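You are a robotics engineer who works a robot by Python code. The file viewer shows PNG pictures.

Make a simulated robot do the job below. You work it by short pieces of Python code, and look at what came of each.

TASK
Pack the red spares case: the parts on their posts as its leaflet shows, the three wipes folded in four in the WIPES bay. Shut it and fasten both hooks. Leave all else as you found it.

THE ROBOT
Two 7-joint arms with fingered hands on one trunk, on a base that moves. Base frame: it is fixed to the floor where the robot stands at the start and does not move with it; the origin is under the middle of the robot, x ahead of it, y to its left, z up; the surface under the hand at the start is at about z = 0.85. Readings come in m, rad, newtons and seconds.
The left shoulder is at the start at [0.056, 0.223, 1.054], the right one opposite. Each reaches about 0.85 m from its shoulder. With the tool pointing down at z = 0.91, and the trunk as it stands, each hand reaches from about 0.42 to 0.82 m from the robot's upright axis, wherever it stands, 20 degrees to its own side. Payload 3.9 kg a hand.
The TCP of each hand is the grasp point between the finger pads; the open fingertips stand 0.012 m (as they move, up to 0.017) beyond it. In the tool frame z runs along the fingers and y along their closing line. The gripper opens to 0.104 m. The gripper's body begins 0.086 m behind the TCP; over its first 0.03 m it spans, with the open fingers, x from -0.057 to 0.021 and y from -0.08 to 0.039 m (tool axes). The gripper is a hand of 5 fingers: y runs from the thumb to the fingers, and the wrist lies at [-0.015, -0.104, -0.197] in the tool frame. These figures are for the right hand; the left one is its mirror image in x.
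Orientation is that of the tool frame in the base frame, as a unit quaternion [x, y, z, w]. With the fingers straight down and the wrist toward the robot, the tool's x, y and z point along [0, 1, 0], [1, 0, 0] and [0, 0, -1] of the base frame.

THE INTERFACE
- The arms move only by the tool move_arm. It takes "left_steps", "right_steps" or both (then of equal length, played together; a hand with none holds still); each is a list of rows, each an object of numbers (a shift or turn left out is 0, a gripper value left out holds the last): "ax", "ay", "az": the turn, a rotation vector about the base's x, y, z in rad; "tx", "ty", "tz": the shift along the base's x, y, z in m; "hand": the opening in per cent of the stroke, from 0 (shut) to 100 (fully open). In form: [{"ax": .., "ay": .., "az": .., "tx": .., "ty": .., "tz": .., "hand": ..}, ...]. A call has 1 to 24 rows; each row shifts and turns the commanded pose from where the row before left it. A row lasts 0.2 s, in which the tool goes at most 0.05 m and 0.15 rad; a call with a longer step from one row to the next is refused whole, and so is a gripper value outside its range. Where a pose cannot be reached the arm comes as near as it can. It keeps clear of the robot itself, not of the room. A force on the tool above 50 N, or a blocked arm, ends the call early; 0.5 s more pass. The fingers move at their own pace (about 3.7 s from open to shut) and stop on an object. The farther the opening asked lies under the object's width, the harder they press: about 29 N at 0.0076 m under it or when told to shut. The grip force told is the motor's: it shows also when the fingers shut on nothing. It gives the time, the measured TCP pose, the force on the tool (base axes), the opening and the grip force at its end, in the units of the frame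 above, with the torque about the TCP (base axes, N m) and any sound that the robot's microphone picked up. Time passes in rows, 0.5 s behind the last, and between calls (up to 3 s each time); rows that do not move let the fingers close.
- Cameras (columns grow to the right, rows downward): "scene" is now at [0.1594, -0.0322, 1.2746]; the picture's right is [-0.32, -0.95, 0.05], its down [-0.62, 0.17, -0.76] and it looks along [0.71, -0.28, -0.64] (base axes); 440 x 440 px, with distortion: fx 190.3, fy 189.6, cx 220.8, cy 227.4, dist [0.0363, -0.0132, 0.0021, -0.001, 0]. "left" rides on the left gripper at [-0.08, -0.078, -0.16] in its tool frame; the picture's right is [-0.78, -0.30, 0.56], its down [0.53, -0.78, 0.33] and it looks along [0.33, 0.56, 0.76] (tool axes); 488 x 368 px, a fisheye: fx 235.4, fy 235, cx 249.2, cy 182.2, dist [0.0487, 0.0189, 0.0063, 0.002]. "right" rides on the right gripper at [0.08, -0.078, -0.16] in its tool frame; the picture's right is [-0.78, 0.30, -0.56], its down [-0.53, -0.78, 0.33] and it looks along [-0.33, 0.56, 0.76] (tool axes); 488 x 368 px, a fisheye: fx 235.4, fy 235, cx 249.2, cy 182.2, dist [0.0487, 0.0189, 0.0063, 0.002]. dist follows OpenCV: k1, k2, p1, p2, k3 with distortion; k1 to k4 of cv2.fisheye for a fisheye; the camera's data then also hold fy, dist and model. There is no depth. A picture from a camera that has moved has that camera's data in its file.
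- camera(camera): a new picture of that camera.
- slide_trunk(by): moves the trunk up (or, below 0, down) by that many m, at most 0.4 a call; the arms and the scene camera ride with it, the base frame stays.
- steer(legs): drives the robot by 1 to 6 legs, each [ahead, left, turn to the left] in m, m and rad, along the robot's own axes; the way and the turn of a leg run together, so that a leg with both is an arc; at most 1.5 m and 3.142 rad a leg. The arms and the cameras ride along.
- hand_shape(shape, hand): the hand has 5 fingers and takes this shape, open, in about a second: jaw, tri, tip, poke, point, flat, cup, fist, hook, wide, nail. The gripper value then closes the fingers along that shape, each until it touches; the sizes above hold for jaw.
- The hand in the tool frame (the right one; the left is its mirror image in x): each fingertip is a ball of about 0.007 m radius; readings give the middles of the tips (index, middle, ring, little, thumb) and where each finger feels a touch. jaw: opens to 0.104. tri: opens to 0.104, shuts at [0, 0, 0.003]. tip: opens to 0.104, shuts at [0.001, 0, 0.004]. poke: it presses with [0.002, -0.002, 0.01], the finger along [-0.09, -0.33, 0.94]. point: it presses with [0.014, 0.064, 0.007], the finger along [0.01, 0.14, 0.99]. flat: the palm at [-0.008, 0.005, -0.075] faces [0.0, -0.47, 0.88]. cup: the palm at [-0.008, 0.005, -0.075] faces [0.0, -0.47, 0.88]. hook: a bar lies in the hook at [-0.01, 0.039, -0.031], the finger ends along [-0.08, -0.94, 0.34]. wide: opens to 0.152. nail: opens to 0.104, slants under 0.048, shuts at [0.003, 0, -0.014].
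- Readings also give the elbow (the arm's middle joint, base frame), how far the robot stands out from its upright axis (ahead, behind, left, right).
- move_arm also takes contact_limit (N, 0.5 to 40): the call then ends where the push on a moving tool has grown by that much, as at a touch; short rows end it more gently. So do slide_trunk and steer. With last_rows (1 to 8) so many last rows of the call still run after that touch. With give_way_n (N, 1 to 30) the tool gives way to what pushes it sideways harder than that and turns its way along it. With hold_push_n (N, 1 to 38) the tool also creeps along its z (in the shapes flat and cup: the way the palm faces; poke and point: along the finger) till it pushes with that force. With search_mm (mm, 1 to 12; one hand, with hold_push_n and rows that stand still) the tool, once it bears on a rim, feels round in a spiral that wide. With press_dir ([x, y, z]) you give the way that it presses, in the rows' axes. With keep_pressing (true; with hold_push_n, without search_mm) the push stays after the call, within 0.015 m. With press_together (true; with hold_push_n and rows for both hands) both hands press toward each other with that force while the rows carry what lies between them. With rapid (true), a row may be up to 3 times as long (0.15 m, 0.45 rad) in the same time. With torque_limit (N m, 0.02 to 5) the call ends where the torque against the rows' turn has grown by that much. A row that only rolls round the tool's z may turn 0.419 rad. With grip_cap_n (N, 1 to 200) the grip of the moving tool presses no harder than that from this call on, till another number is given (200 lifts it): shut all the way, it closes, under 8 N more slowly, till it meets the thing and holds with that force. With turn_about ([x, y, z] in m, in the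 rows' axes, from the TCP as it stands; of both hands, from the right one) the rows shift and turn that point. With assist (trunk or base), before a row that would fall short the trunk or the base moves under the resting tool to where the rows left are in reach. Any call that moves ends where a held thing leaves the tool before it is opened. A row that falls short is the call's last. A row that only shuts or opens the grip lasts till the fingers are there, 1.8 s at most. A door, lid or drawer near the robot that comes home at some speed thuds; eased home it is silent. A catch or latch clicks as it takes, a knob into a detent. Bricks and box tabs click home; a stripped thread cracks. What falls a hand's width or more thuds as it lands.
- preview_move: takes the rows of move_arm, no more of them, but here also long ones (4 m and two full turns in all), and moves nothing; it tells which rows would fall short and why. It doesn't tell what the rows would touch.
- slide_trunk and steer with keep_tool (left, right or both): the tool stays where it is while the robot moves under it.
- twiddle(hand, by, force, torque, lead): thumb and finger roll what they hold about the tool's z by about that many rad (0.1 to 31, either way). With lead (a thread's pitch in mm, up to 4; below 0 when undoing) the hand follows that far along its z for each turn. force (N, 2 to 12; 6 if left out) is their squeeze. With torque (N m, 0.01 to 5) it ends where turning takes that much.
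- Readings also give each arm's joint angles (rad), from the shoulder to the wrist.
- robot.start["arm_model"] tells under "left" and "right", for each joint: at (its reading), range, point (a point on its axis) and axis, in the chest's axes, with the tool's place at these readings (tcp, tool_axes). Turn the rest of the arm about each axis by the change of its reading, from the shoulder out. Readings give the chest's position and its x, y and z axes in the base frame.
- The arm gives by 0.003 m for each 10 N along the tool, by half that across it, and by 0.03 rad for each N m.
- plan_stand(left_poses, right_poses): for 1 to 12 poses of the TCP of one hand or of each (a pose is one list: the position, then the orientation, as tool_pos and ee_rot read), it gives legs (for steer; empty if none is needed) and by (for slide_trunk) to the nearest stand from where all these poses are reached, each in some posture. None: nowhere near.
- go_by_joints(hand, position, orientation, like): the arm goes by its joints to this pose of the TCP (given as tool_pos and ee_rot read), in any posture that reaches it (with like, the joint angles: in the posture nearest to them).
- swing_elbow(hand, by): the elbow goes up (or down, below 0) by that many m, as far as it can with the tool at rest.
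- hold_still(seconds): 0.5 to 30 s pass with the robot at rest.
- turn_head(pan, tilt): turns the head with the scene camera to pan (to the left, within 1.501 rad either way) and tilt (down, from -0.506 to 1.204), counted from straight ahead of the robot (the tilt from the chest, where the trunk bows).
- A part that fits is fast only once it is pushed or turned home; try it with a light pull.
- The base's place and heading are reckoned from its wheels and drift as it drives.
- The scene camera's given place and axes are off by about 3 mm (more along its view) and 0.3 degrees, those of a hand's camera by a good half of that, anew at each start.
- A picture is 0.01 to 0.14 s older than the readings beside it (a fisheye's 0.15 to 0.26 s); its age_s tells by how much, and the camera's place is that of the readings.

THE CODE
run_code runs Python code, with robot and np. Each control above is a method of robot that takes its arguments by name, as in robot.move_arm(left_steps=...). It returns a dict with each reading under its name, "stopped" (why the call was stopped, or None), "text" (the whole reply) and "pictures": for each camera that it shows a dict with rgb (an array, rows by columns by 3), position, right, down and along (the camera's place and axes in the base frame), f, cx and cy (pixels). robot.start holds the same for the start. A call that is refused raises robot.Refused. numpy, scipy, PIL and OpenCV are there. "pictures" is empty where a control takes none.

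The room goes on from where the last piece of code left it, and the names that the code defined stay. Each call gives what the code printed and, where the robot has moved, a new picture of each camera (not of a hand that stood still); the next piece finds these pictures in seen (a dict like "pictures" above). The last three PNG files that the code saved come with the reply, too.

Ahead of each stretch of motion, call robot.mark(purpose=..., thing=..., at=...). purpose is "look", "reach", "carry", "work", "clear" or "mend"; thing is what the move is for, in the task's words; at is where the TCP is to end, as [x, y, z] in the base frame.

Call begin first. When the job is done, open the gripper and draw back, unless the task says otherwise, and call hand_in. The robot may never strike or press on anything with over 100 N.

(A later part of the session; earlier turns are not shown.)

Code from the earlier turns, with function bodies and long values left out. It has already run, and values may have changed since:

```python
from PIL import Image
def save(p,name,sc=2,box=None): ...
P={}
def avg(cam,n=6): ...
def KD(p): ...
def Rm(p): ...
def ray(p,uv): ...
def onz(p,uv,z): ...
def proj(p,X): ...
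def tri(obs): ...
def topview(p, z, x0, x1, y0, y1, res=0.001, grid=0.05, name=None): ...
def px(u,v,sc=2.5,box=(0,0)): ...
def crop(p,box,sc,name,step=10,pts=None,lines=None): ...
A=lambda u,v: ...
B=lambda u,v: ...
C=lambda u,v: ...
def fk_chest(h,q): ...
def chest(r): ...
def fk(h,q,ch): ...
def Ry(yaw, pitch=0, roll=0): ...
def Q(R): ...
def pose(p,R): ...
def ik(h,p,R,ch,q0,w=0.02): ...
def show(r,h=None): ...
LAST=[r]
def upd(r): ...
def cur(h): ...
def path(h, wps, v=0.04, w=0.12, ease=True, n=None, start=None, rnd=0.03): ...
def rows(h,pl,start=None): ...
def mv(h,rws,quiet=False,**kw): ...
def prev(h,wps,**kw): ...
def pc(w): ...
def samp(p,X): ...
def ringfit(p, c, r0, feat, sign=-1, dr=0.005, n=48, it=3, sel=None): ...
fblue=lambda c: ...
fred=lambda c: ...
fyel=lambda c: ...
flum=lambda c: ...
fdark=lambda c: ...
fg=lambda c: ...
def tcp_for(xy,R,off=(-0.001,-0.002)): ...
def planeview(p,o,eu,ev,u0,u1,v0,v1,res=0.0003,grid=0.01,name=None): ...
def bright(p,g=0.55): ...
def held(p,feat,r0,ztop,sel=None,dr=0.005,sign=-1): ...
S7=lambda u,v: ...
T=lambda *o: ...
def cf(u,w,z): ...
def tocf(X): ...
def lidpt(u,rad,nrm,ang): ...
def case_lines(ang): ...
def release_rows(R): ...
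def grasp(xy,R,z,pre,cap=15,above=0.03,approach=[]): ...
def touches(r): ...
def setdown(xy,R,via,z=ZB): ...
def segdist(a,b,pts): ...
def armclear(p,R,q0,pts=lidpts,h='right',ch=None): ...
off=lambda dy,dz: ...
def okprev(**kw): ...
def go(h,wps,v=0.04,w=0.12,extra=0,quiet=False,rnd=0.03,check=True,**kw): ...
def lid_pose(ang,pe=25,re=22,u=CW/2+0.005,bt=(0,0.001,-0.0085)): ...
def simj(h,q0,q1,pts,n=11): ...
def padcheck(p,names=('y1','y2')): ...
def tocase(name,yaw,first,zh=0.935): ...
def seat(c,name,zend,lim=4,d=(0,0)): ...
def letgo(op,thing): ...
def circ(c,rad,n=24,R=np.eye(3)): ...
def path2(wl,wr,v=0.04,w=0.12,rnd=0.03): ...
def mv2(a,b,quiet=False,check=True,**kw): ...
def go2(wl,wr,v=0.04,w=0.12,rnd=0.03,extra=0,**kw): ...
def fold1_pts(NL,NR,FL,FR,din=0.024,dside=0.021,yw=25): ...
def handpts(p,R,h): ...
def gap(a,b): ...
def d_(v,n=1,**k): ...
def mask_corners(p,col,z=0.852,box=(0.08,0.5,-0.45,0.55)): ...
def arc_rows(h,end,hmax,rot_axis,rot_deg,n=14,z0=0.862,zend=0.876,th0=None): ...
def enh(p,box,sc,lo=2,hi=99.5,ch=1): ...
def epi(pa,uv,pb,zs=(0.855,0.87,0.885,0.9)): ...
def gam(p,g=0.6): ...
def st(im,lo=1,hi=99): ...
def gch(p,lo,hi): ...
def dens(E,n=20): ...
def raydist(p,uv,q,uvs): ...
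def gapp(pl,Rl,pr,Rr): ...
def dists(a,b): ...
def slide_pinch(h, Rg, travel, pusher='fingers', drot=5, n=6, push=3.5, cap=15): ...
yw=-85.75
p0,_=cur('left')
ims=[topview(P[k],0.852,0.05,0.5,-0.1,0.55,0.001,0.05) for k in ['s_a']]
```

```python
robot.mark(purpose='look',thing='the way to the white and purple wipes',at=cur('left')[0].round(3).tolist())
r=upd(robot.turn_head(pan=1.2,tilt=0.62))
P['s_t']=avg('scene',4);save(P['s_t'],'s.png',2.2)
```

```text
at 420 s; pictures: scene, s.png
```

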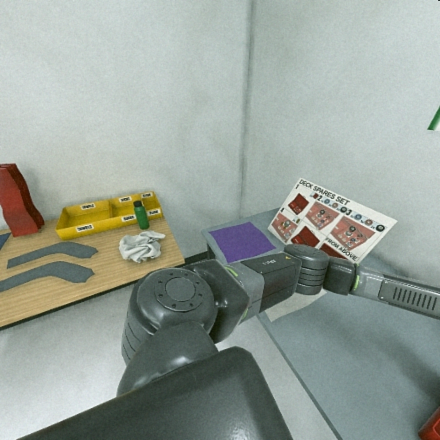

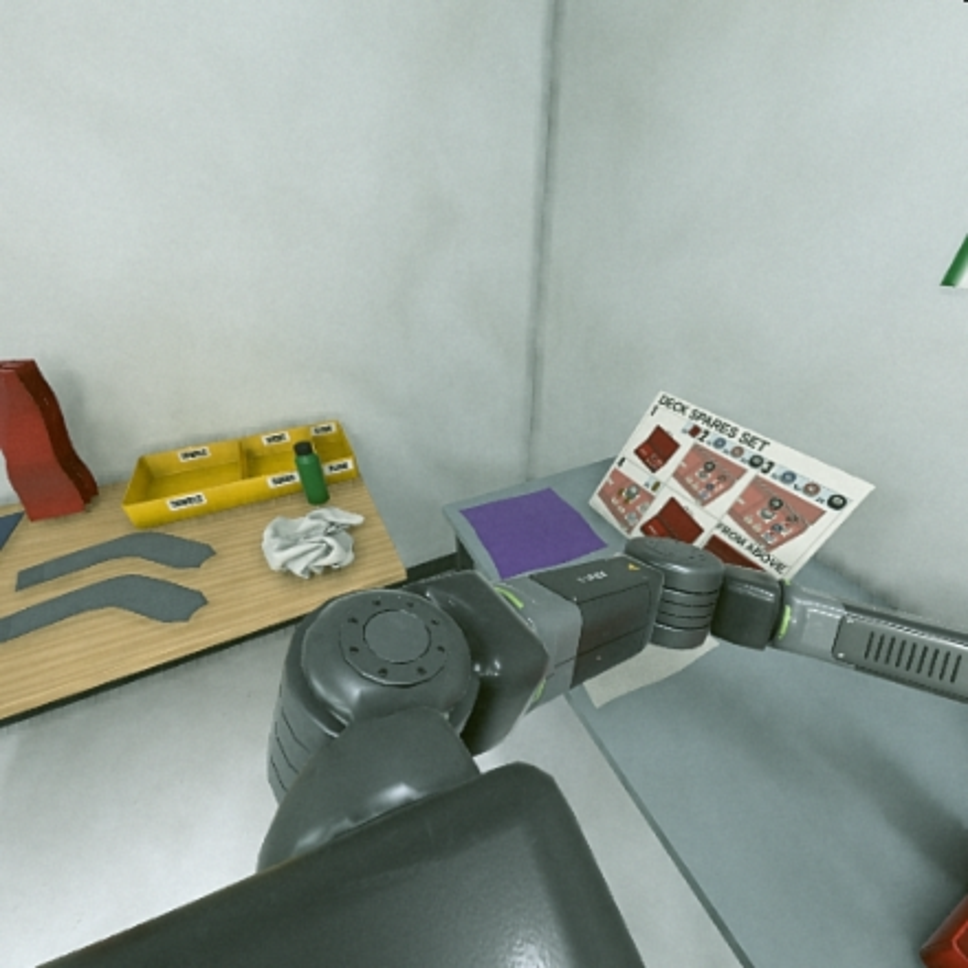

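```python
p=P['s_t'];print(p['position'])
for z in (0.75,0.8,0.85,0.9,0.95):
    print(z,onz(p,np.array([(185,262),(0,326),(163,217),(144,229),(140,262)]),z).round(3)[:,:2].tolist())
print(onz(p,np.array([(208,232),(251,222),(276,248),(228,263),(202,231)]),0.851).round(3))
crop(p,(0,150,300,340),4,'s.png',step=20)
crop(gam(P['r_m'],0.7),(0,0,120,130),7,'r.png',step=20)
```

```text
[-0.1326 -0.2945  1.4595]
0.75 [[-0.041, 0.414], [-0.745, 0.37], [-0.076, 0.896], [-0.209, 0.799], [-0.251, 0.506]]
0.8 [[-0.048, 0.364], [-0.702, 0.323], [-0.08, 0.812], [-0.204, 0.722], [-0.243, 0.449]]
0.85 [[-0.054, 0.314], [-0.659, 0.277], [-0.084, 0.728], [-0.198, 0.645], [-0.235, 0.393]]
0.9 [[-0.061, 0.264], [-0.616, 0.23], [-0.088, 0.644], [-0.193, 0.568], [-0.226, 0.336]]
0.95 [[-0.067, 0.214], [-0.573, 0.183], [-0.092, 0.56], [-0.187, 0.491], [-0.218, 0.28]]
[[0.111 0.479 0.851]
 [0.368 0.471 0.851]
 [0.365 0.232 0.851]
 [0.116 0.233 0.851]
 [0.085 0.5   0.851]]
at 420 s; pictures: s.png, r.png
```

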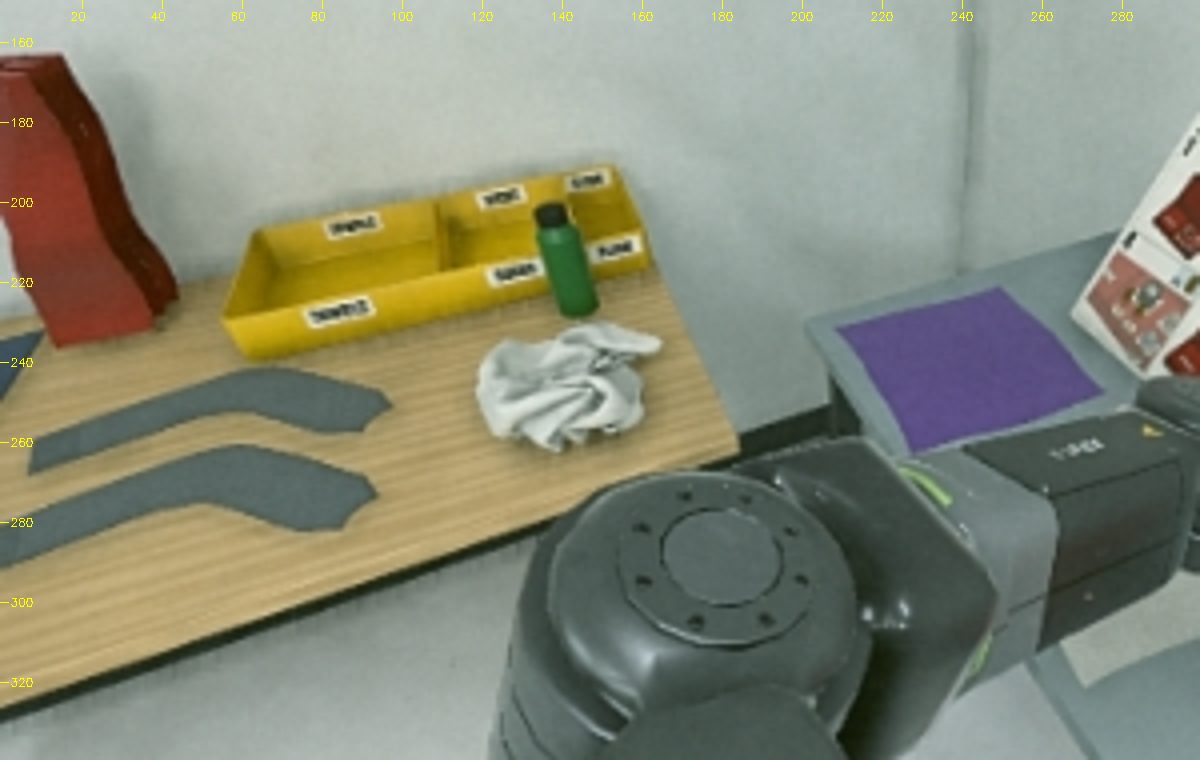

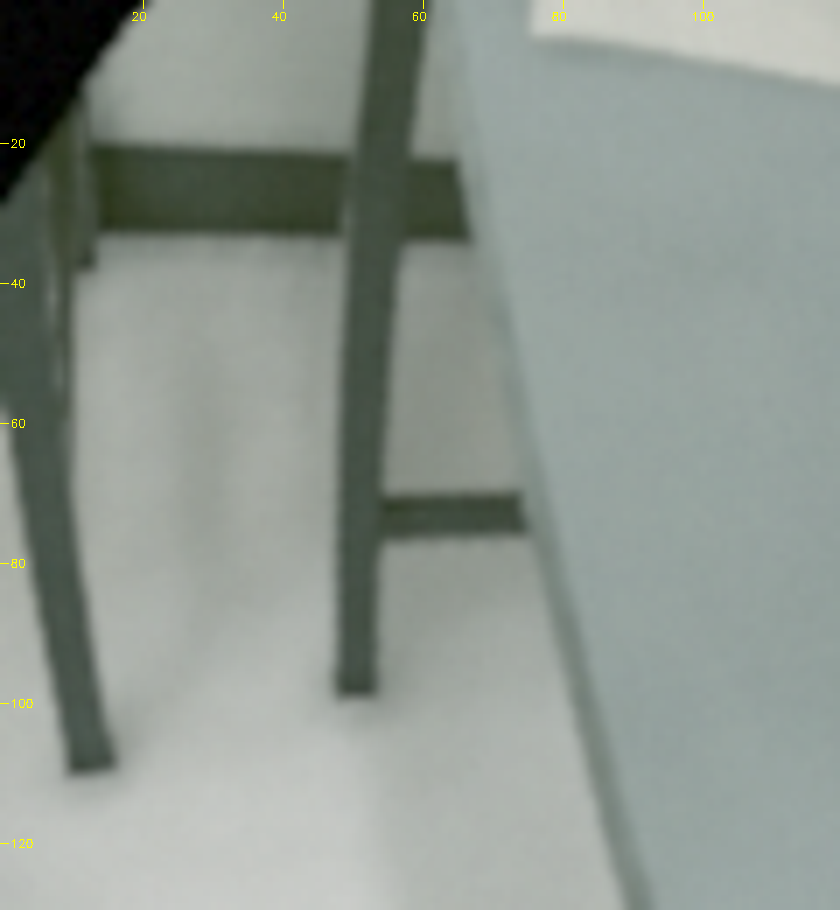

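```python
def rb(x,y,z):
    X,Y,H=LAST[0]['robot x, y, heading'];c,s=np.cos(H),np.sin(H);return np.array([X+c*x-s*y,Y+s*x+c*y,z])
def hd(): return np.degrees(LAST[0]['robot x, y, heading'][2])
def leg_to(x,y,h):
    X,Y,H=LAST[0]['robot x, y, heading'];dh=h-H;d=np.array([x-X,y-Y]);a=-(H+dh/2)
    k=1.0 if abs(dh)<1e-4 else (dh/2)/np.sin(dh/2)
    return [float(k*(np.cos(a)*d[0]-np.sin(a)*d[1])),float(k*(np.sin(a)*d[0]+np.cos(a)*d[1])),float(dh)]
robot.mark(purpose='reach',thing='white wipe',at=[0.165,-0.03,0.94])
wl=[((0.32,-0.39,0.985),Ry(-65,8),pc(0.034)),(rb(0.362,0.105,0.945),Ry(hd()-14,2),None)]
wr=[(rb(0.362,-0.105,0.945),Ry(hd()+14,2),None)]
a,b=path2(wl,wr,v=0.04,w=0.14);g=gap(a,b);print(g);assert g.min()>0.01
r=mv2(a,b)
r=upd(robot.turn_head(pan=0.1,tilt=0.85))
L=leg_to(-0.2,0.05,0.061);print(L)
r=upd(robot.steer(legs=[L]));print(r['text'])
P['s_u']=avg('scene',5);P['l_u']=avg('left',4);P['r_u']=avg('right',4)
ims=[topview(gam(P[k],0.8),0.851,0.05,0.45,-0.1,0.3,0.0008,0.05) for k in ['s_u','l_u','r_u']]
Image.fromarray(np.hstack(ims)).save('a.png')
```

```text
[0.172 0.162 0.156 0.15  0.146 0.133 0.106 0.08  0.057 0.042 0.035]
{'time': 423.8, 'stopped': None, 'left_tool_pos': [0.1963, -0.277, 0.9461], 'left_ee_rot': [0.795, 0.606, 0.013, 0.015], 'left_force': [-0.1, 0.3, -0.3], 'left_grip_width': 0.0335, 'left_gripper_force': 0.1, 'left_joint angles': [1.005, 0.808, -1.353, 2.403, 0.497, -1.501, 1.253], 'left_elbow': [0.066, 0.067, 1.105], 'right_tool_pos': [0.1897, -0.4857, 0.9457], 'right_ee_rot': [0.626, 0.78, 0.016, 0.009], 'right_force': [0.0, -0.7, 0.0], 'right_grip_width': 0.0342, 'right_gripper_force': 0.0, 'right_joint angles': [1.07, 0.81, -1.422, 2.402, 0.513, -1.475, 1.3], 'right_elbow': [0.049, -0.826, 1.118]}
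  >> left joints allow a turn about the tool's z of: [4.363, -1.396]
  >> right joints allow a turn about the tool's z of: [1.396, -4.363]
  >> stops so far: 1, the hardest at 61 N
[-0.024960653594555248, 0.42209567037635676, 0.09]
time: 428.7
left_tool_pos: [0.154, 0.1727, 0.9461]
left_ee_rot: [0.772, 0.635, 0.013, 0.015]
left_force: [-0.2, 0.0, -0.2]
left_torque: [0.0, -0.05, 0.02]
left_grip_width: 0.0335
left_gripper_force: 0.0
left_shape: tri
left_fingertips: [[-0.009, 0.024, 0.0035], [0.0089, 0.0237, 0.0045], [0.0243, -0.007, -0.0549], [0.0374, -0.0079, -0.0622], [0.0, -0.0253, 0.0039]]
left_joint angles: [1.005, 0.808, -1.353, 2.403, 0.497, -1.501, 1.253]
left_elbow: [-0.002, 0.505, 1.105]
right_tool_pos: [0.1634, -0.0356, 0.9458]
right_ee_rot: [0.595, 0.803, 0.015, 0.01]
right_force: [0.1, -0.7, 0.1]
right_torque: [0.09, 0.04, 0.04]
right_grip_width: 0.0342
right_gripper_force: 0.1
right_shape: tri
right_fingertips: [[0.009, 0.0239, 0.0032], [-0.009, 0.0243, 0.0039], [-0.0251, -0.0072, -0.0555], [-0.0358, -0.0078, -0.0611], [-0.0001, -0.0253, 0.0031]]
right_joint angles: [1.072, 0.805, -1.424, 2.4, 0.513, -1.482, 1.3]
right_elbow: [0.05, -0.385, 1.117]
trunk travel left (down, up): [-0.346, 0.045]
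robot x, y, heading: [-0.196, 0.0523, 0.054]
stands out: [0.42, 0.34, 0.52, 0.51]
chest position: [-0.223, 0.0479, 1.232]
chest axes: [[0.9987, 0.0499, -0.0092], [-0.0499, 0.9988, -0.0006], [0.0092, 0.001, 1.0]]
head pan, tilt: [0.099, 0.85]
stops so far: 1, the hardest at 61 N
at 429 s; pictures: scene, right, left, a.png
```

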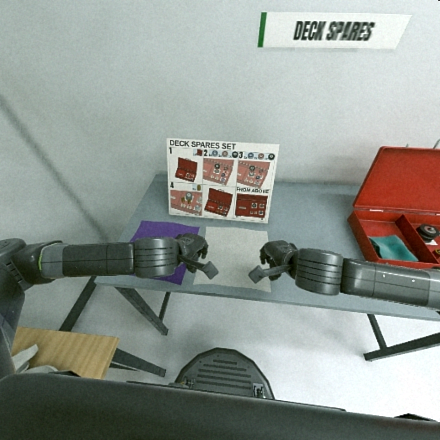

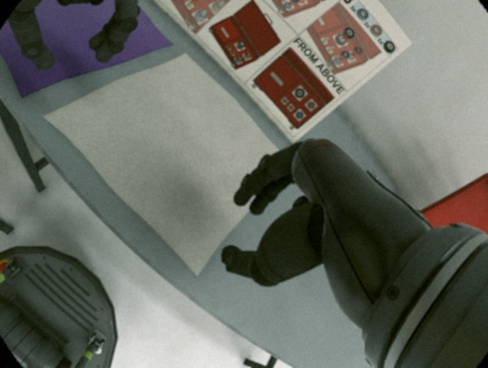

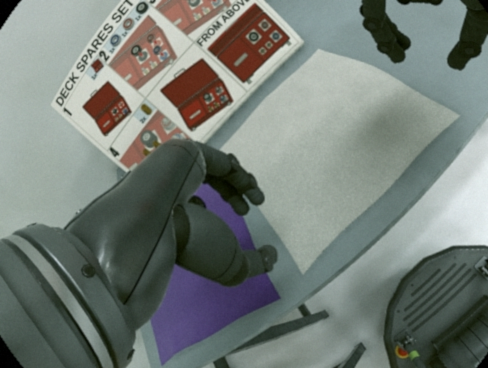

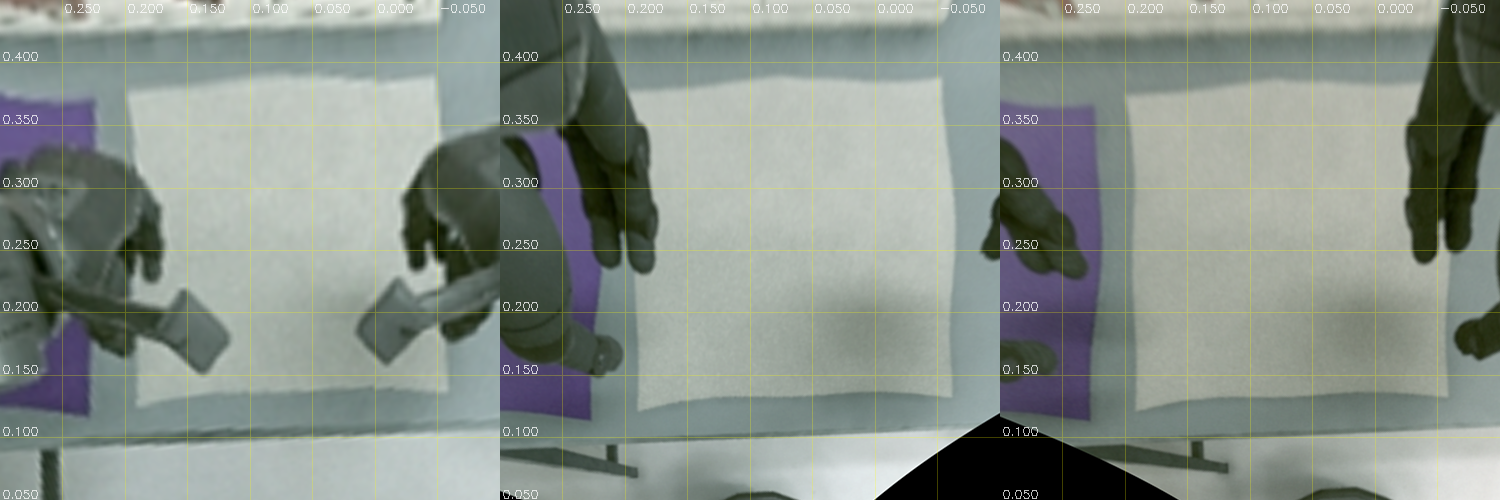

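```python
def pinch2(NL,NR,FL,FR,thing,yl=14,yr=14,din=0.031,dside=0.021):
    pL,pR,_,_,ex,ey=fold1_pts(NL,NR,FL,FR,din,dside);a0=np.degrees(np.arctan2(ex[1],ex[0]))
    RL,RR=Ry(a0-yl,1.3),Ry(a0+yr,1.3)
    robot.mark(purpose='reach',thing=thing,at=[round(pR[0],3),round(pR[1],3),0.862])
    a,b=path2([(np.r_[pL,0.89],RL,None),(np.r_[pL,0.8645],RL,None)],[(np.r_[pR,0.89],RR,None),(np.r_[pR,0.8645],RR,None)],v=0.022,rnd=0.015)
    assert gap(a,b).min()>0.01
    mv2(a,b,quiet=True)
    out=[]
    for R_,s in ((RL,-1),(RR,1)):
        u=R_[:,1].copy();u[2]=0;u/=np.linalg.norm(u);e=np.r_[ey,0]*s
        out.append([{'tx':0}]*3+d_(e*0.001,1)+d_(u*0.014+e*0.002,5,hand=0)+[{'hand':0}]*2)
    r=mv2(out[0],out[1],check=False,hold_push_n=3,grip_cap_n=12)
    print(r['left_fingertips'],r['right_fingertips']);return ex,ey
W=dict(NL=(0.122,0.190),NR=(0.132,-0.060),FL=(0.374,0.198),FR=(0.387,-0.051))
ex,ey=pinch2(thing='white wipe',**W)
P['s_v']=avg('scene',4);P['l_v']=avg('left',4);P['r_v']=avg('right',4)
save(gam(P['l_v'],0.8),'l.png',2);save(gam(P['r_v'],0.8),'r.png',2)
ims=[topview(gam(P[k],0.8),0.851,0.05,0.45,-0.1,0.3,0.0008,0.05) for k in ['s_v','l_v','r_v']]
Image.fromarray(np.hstack(ims)).save('a.png')
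```

```text
{'time': 433.0, 'stopped': None, 'left_tool_pos': [0.1682, 0.1637, 0.8645], 'left_ee_rot': [0.778, 0.629, 0.008, 0.01], 'left_force': [-0.2, 0.0, 3.1], 'left_grip_width': 0.0, 'left_gripper_force': 12.2, 'left_joint angles': [0.86, 0.764, -1.429, 2.213, 0.316, -1.319, 1.227], 'left_elbow': [-0.016, 0.493, 1.069], 'right_tool_pos': [0.1755, -0.0312, 0.8638], 'right_ee_rot': [0.603, 0.797, 0.01, 0.007], 'right_force': [0.0, -0.9, 3.0], 'right_grip_width': 0.0, 'right_gripper_force': 11.4, 'right_joint angles': [0.929, 0.764, -1.515, 2.22, 0.314, -1.33, 1.319], 'right_elbow': [0.038, -0.376, 1.081]}
  >> left joints allow a turn about the tool's z of: [4.189, -0.873]
  >> right joints allow a turn about the tool's z of: [1.571, -4.189]
  >> stops so far: 1, the hardest at 61 N
[[-0.0087, 0.0014, 0.0044], [0.0079, 0.0032, 0.006], [0.0246, -0.0067, -0.056], [0.0374, -0.0079, -0.0622], [-0.0006, -0.0069, 0.0041]] [[0.0097, 0.0015, 0.0043], [-0.0086, 0.0043, 0.0047], [-0.0248, -0.0065, -0.0583], [-0.0365, -0.0078, -0.0639], [0.0006, -0.0106, 0.0036]]
at 433 s; pictures: scene, right, left, l.png, r.png, a.png
```

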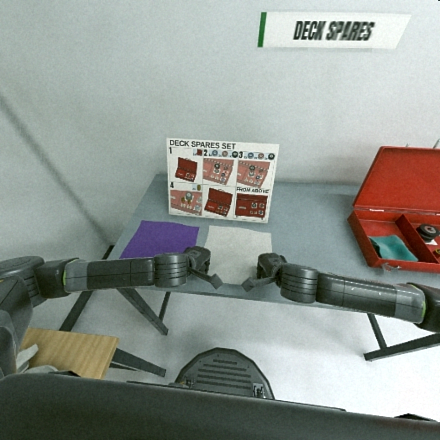

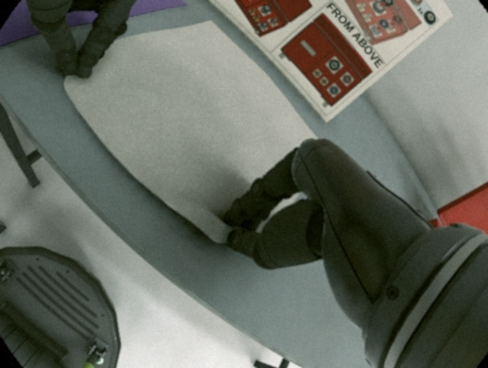

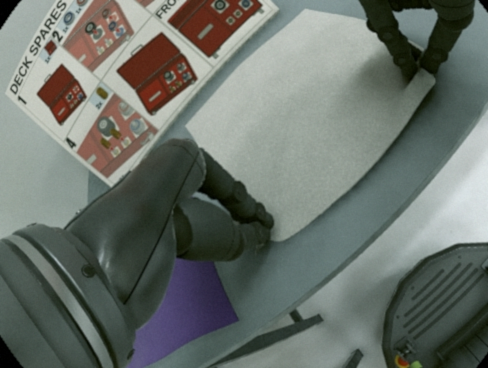

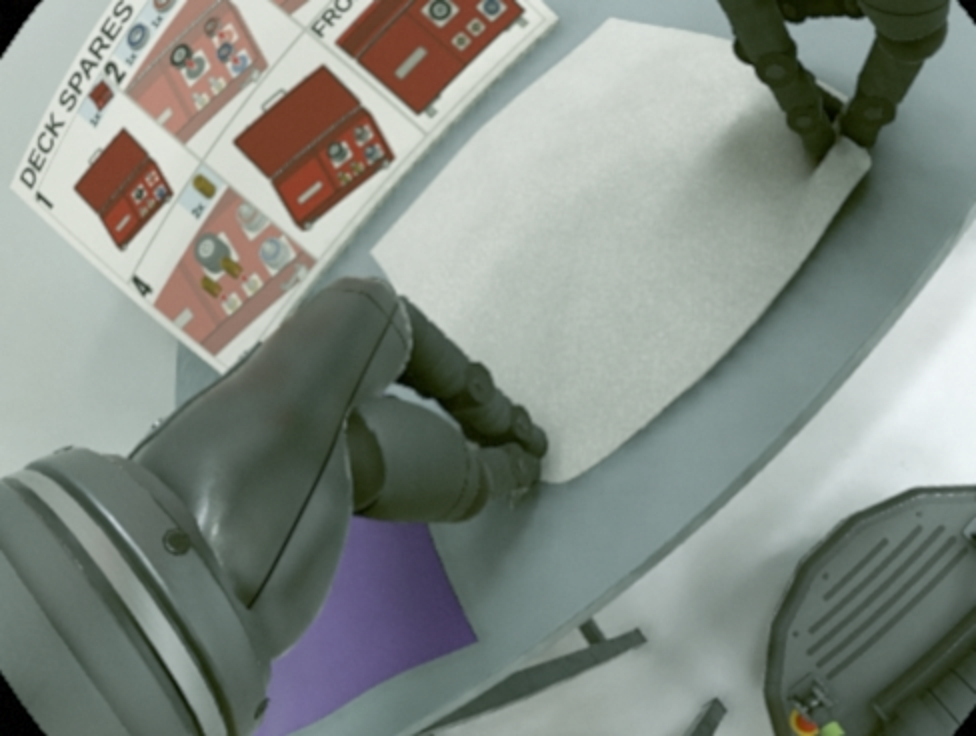

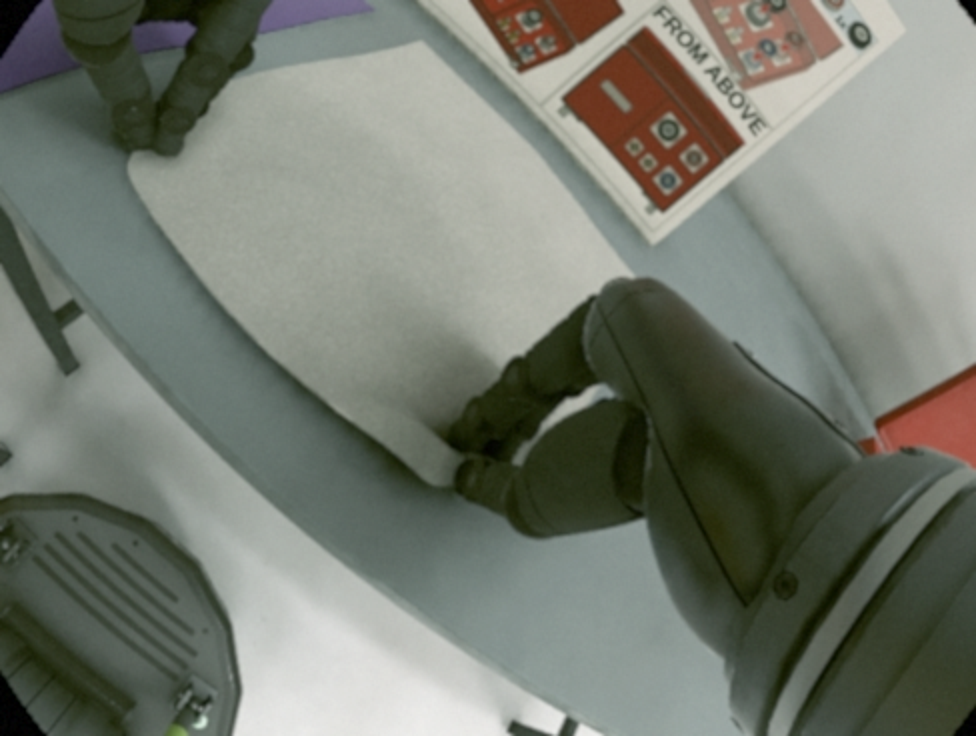

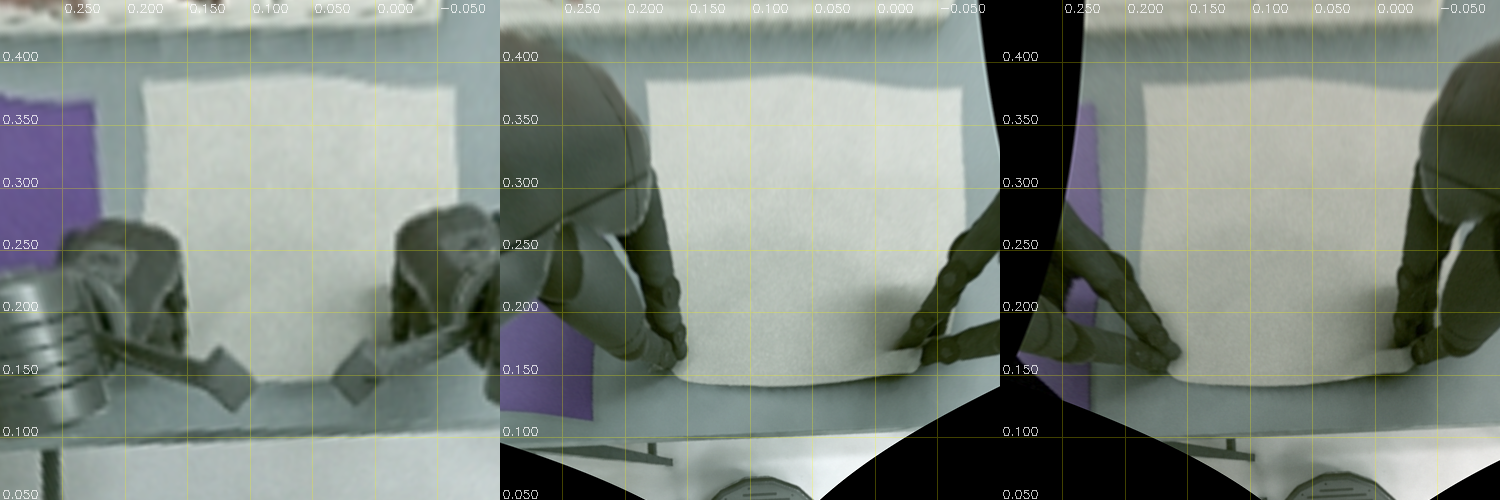

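```python
FL=np.array([0.382,0.184]);FR=np.array([0.379,-0.069])
eL=FL+[-0.040,-0.022];eR=FR+[-0.042,0.026]
print(np.linalg.norm(eL-eR))
robot.mark(purpose='work',thing='white wipe',at=[eR[0],eR[1],0.877])
a=arc_rows('left',eL,0.07,(0,1,0),18,n=14,zend=0.877);b=arc_rows('right',eR,0.07,(0,1,0),18,n=14,zend=0.877)
print(gap(a,b),dists(a,b));okprev(left_steps=a,right_steps=b)
r=mv2(a[:3],b[:3])
print(r['left_fingertips'],r['right_fingertips'])
P['l_w']=avg('left',4);P['r_w']=avg('right',4)
save(gam(P['l_w'],0.8),'l.png',2);save(gam(P['r_w'],0.8),'r.png',2)
```

```text
0.2050609665440988
[0.02  0.02  0.02  0.021 0.022 0.023 0.024 0.026 0.027 0.028 0.029 0.029 0.03  0.03 ] [0.195 0.195 0.196 0.197 0.198 0.199 0.2   0.201 0.202 0.203 0.204 0.205 0.205 0.205]
{'time': 434.6, 'stopped': None, 'left_tool_pos': [0.1846, 0.1628, 0.901], 'left_ee_rot': [0.777, 0.629, -0.018, -0.011], 'left_force': [-0.1, 0.6, -0.3], 'left_grip_width': 0.0, 'left_gripper_force': 3.3, 'left_joint angles': [0.958, 0.744, -1.351, 2.196, 0.538, -1.381, 1.155], 'left_elbow': [0.004, 0.49, 1.087], 'right_tool_pos': [0.1914, -0.0328, 0.9007], 'right_ee_rot': [0.603, 0.797, -0.009, -0.018], 'right_force': [0.0, -0.6, -0.1], 'right_grip_width': 0.0, 'right_gripper_force': 12.2, 'right_joint angles': [1.023, 0.768, -1.435, 2.215, 0.534, -1.365, 1.244], 'right_elbow': [0.051, -0.376, 1.102]}
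  >> left joints allow a turn about the tool's z of: [4.014, -1.745]
  >> right joints allow a turn about the tool's z of: [1.745, -4.014]
  >> stops so far: 1, the hardest at 61 N
[[-0.0093, 0.0049, 0.0047], [0.0082, 0.0032, 0.0038], [0.0254, -0.0063, -0.0601], [0.0358, -0.0078, -0.0644], [0.0003, -0.0049, 0.0032]] [[0.0084, 0.0002, 0.0044], [-0.0079, 0.0038, 0.0053], [-0.0248, -0.0039, -0.0662], [-0.0371, -0.0059, -0.071], [0.0006, -0.0106, 0.0036]]
at 436 s; pictures: scene, right, left, l.png, r.png
```

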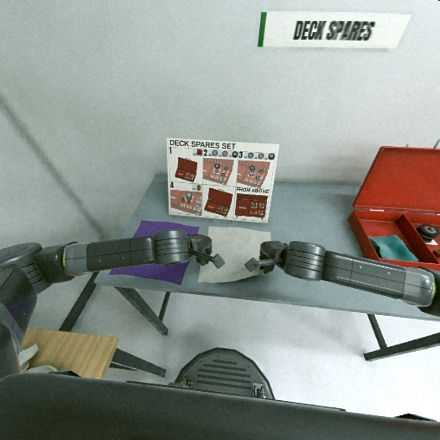

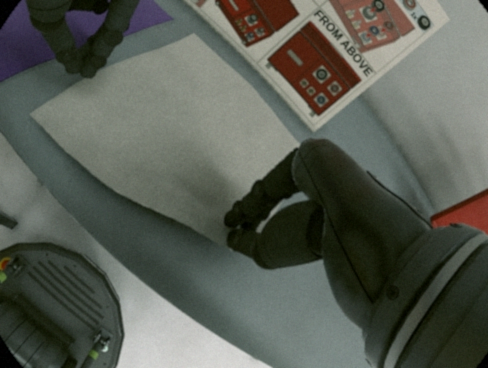

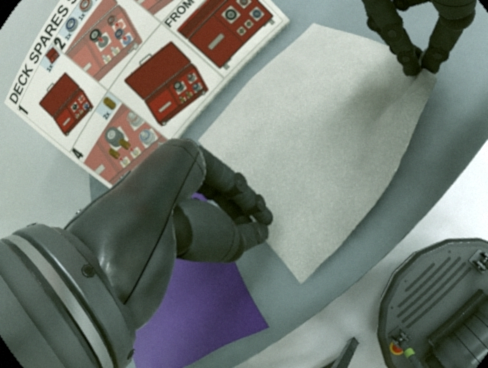

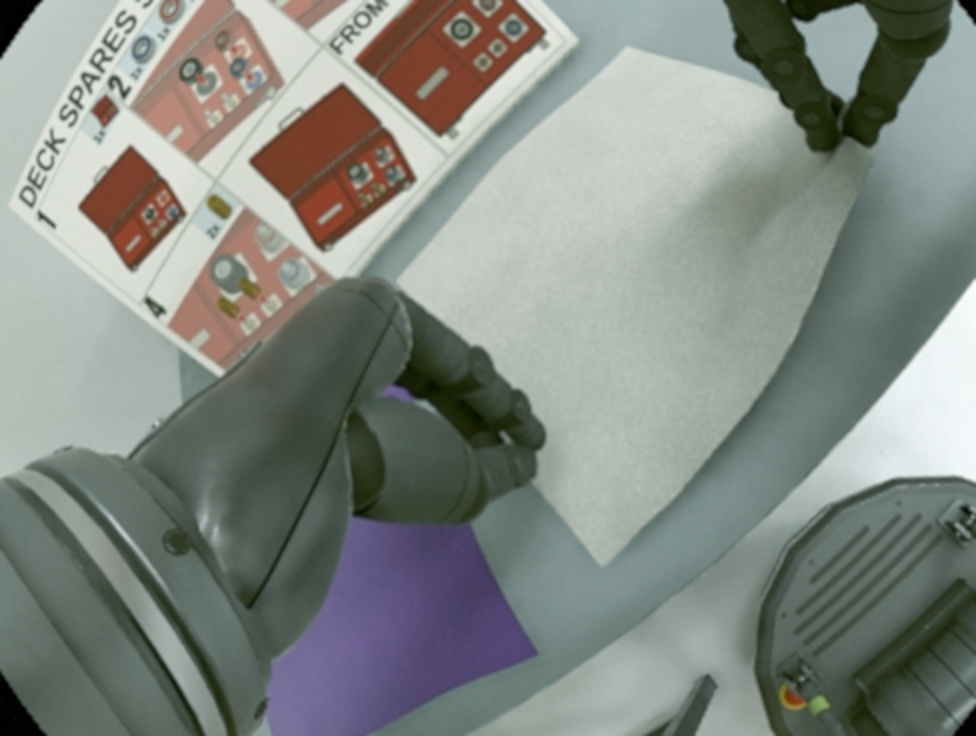

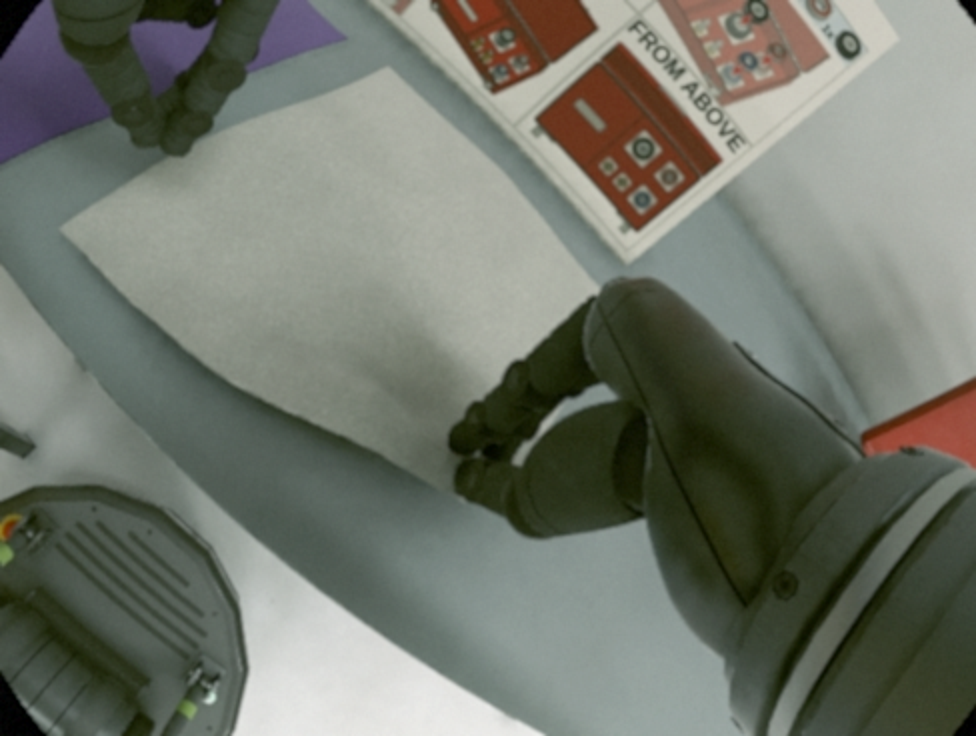

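```python
print(tri([(P['l_w'],(301.5,283)),(P['r_w'],(30.5,115.5))]))
print(onz(P['r_w'],np.array([(194,33),(150,49),(100,72),(60,98)]),0.852).round(3), onz(P['l_w'],(314,23),0.852).round(3))
ims=[topview(gam(P[k],0.8),0.852,0.05,0.45,-0.1,0.3,0.0008,0.05) for k in ['l_w','r_w']]
Image.fromarray(np.hstack(ims)).save('a.png')
```

```text
(array([0.1306, 0.1728, 0.8524]), [array([-0.1, -0.1]), array([-0.1,  0.1])])
[[0.376 0.186 0.852]
 [0.29  0.183 0.852]
 [0.216 0.18  0.852]
 [0.164 0.174 0.852]] [ 0.381 -0.066  0.852]
at 436 s; pictures: a.png
```

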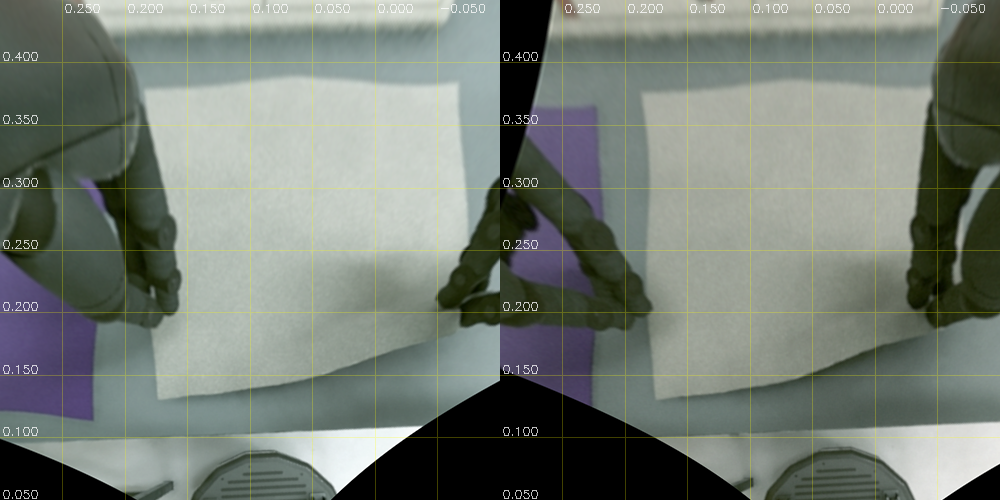

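```python
robot.mark(purpose='mend',thing='white wipe',at=[0.164,0.153,0.862])
RL=Ry(-16,2.0)
rw=rows('left',path('left',[((0.165,0.153,0.893),RL,pc(0.034))],v=0.02))
rw+=[{'tx':0}]*2
p1=np.array([0.165,0.153,0.893])
rw+=rows('left',path('left',[((0.165,0.153,0.8645),RL,None)],v=0.014,start=(p1,RL)),start=(p1,RL))
g=gap(rw,[{'tx':0}]*len(rw));print(g);assert g.min()>0.0
r=mv('left',rw,quiet=True)
u=RL[:,1].copy();u[2]=0
r=mv('left',[{'tx':0}]*4+d_(u*0.006,5,hand=0)+[{'hand':0}]*2,hold_push_n=4,grip_cap_n=14);print(r['left_fingertips'])
P['l_x']=avg('left',4);P['r_x']=avg('right',4)
crop(gam(P['l_x'],0.9),(190,170,330,290),6,'l.png',step=20);crop(gam(P['r_x'],0.9),(20,50,150,160),7,'r.png',step=20)
ims=[topview(gam(P[k],0.8),0.852,0.05,0.45,-0.1,0.3,0.0008,0.05) for k in ['l_x','r_x']]
Image.fromarray(np.hstack(ims)).save('a.png')
```

```text
[0.022 0.028 0.028 0.028 0.029 0.032 0.035 0.037]
{'time': 440.5, 'stopped': None, 'left_tool_pos': [0.1709, 0.1515, 0.8636], 'left_ee_rot': [0.798, 0.602, 0.012, 0.014], 'left_force': [-1.3, 0.2, 5.7], 'left_grip_width': 0.0, 'left_gripper_force': 0.1, 'left_joint angles': [0.866, 0.744, -1.436, 2.194, 0.319, -1.278, 1.176], 'left_elbow': [-0.011, 0.489, 1.067]}
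  >> left joints allow a turn about the tool's z of: [4.189, -0.873]
  >> stops so far: 1, the hardest at 61 N
[[-0.0099, 0.0014, 0.0044], [0.0091, 0.0005, 0.0048], [0.0244, -0.0072, -0.055], [0.0364, -0.0089, -0.062], [0.0003, -0.0062, 0.0038]]
at 441 s; pictures: scene, left, l.png, r.png, a.png
```

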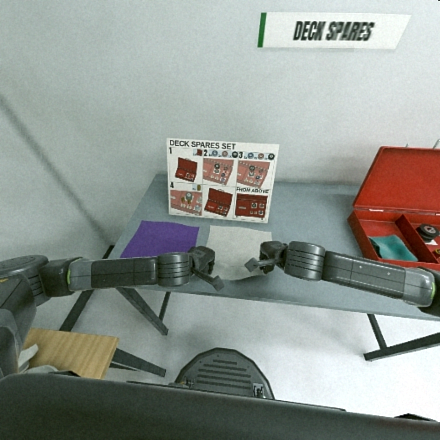

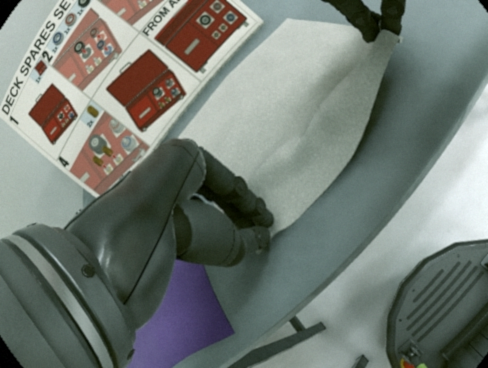

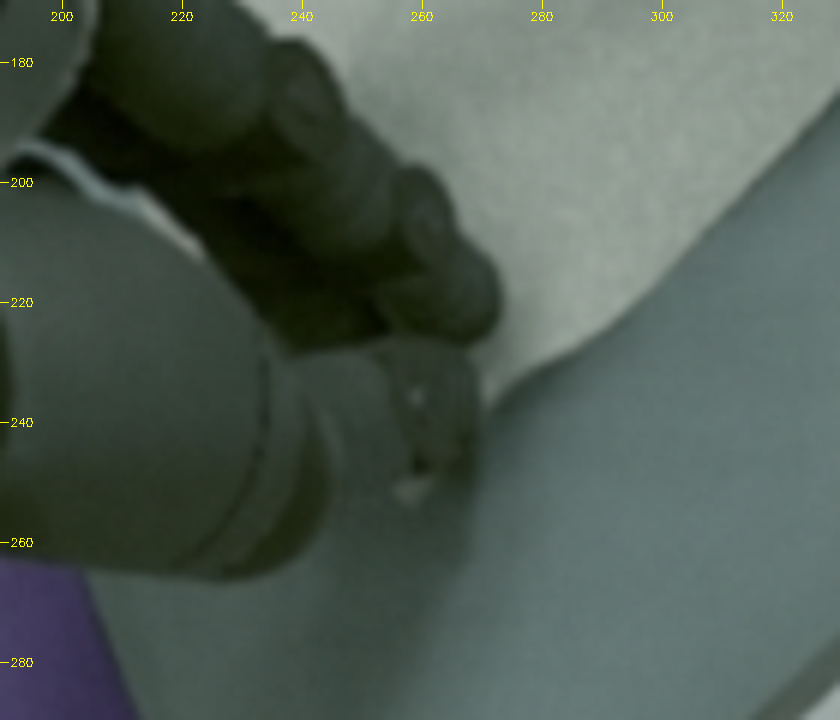

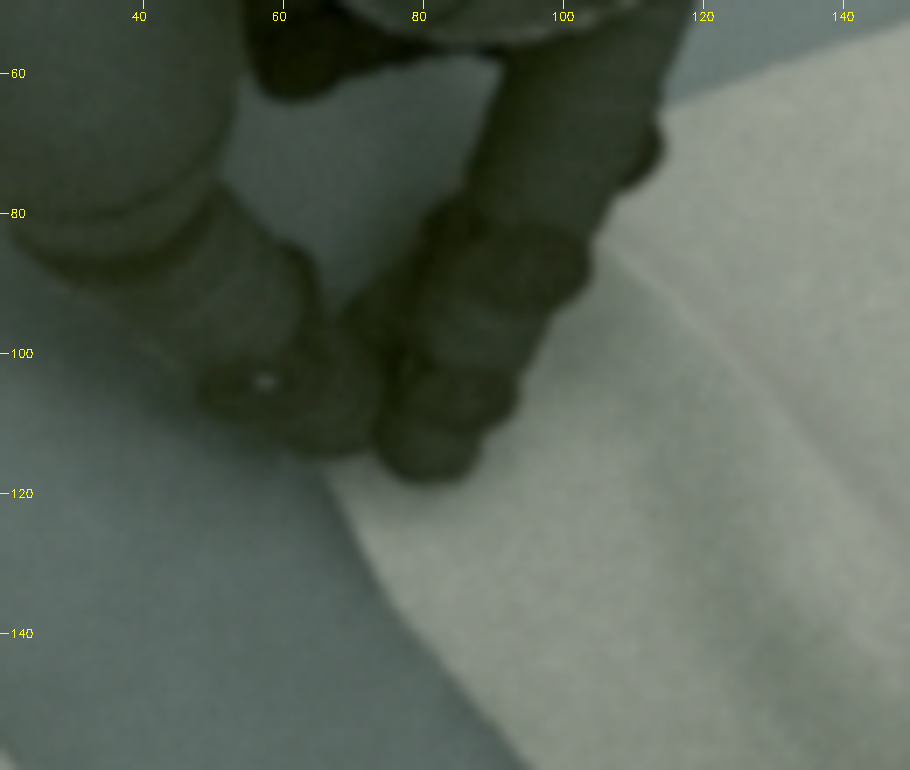

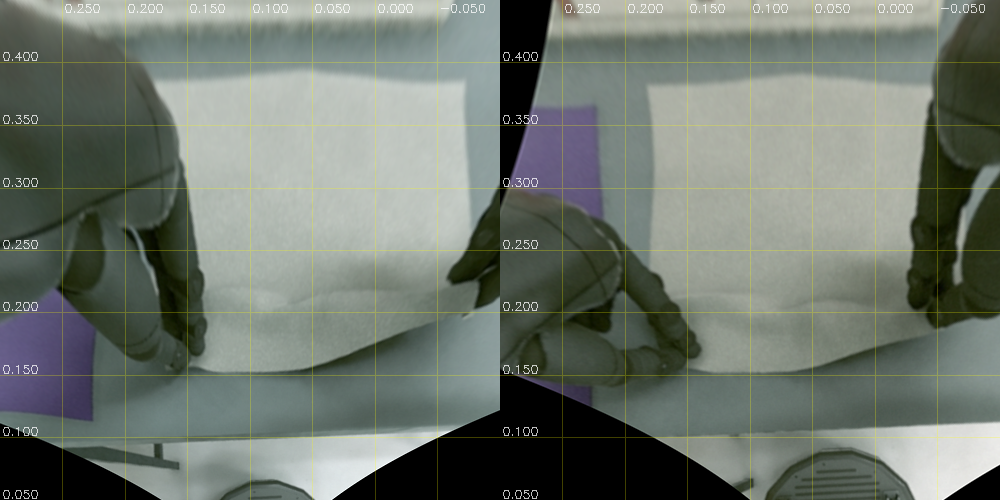

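```python
RL=Ry(-16,-0.3)
r=go('left',[((0.167,0.152,0.874),RL,None)],v=0.006,quiet=True)
r=mv('left',[{'hand':pc(0.034)}]);print(r['left_fingertips'])
P['l_y']=avg('left',4);P['r_y']=avg('right',4)
crop(gam(P['l_y'],0.9),(190,170,330,290),6,'l.png',step=20);crop(gam(P['r_y'],0.9),(10,50,140,160),7,'r.png',step=20)
ims=[topview(gam(P[k],0.8),0.852,0.05,0.45,-0.1,0.3,0.0008,0.05) for k in ['l_y','r_y']]
Image.fromarray(np.hstack(ims)).save('a.png')
```

```text
{'time': 443.6, 'stopped': None, 'left_tool_pos': [0.167, 0.1527, 0.8717], 'left_ee_rot': [0.798, 0.603, -0.002, -0.002], 'left_force': [-0.1, 0.3, -0.1], 'left_grip_width': 0.0353, 'left_gripper_force': 0.0, 'left_joint angles': [0.89, 0.742, -1.421, 2.208, 0.394, -1.314, 1.159], 'left_elbow': [-0.007, 0.489, 1.072]}
  >> left joints allow a turn about the tool's z of: [4.014, -0.873]
  >> stops so far: 1, the hardest at 61 N
[[-0.0092, 0.0231, 0.0045], [0.0086, 0.024, 0.0037], [0.0249, -0.007, -0.0562], [0.0366, -0.0091, -0.0607], [0.0009, -0.0244, 0.0032]]
at 444 s; pictures: scene, left, l.png, r.png, a.png
```

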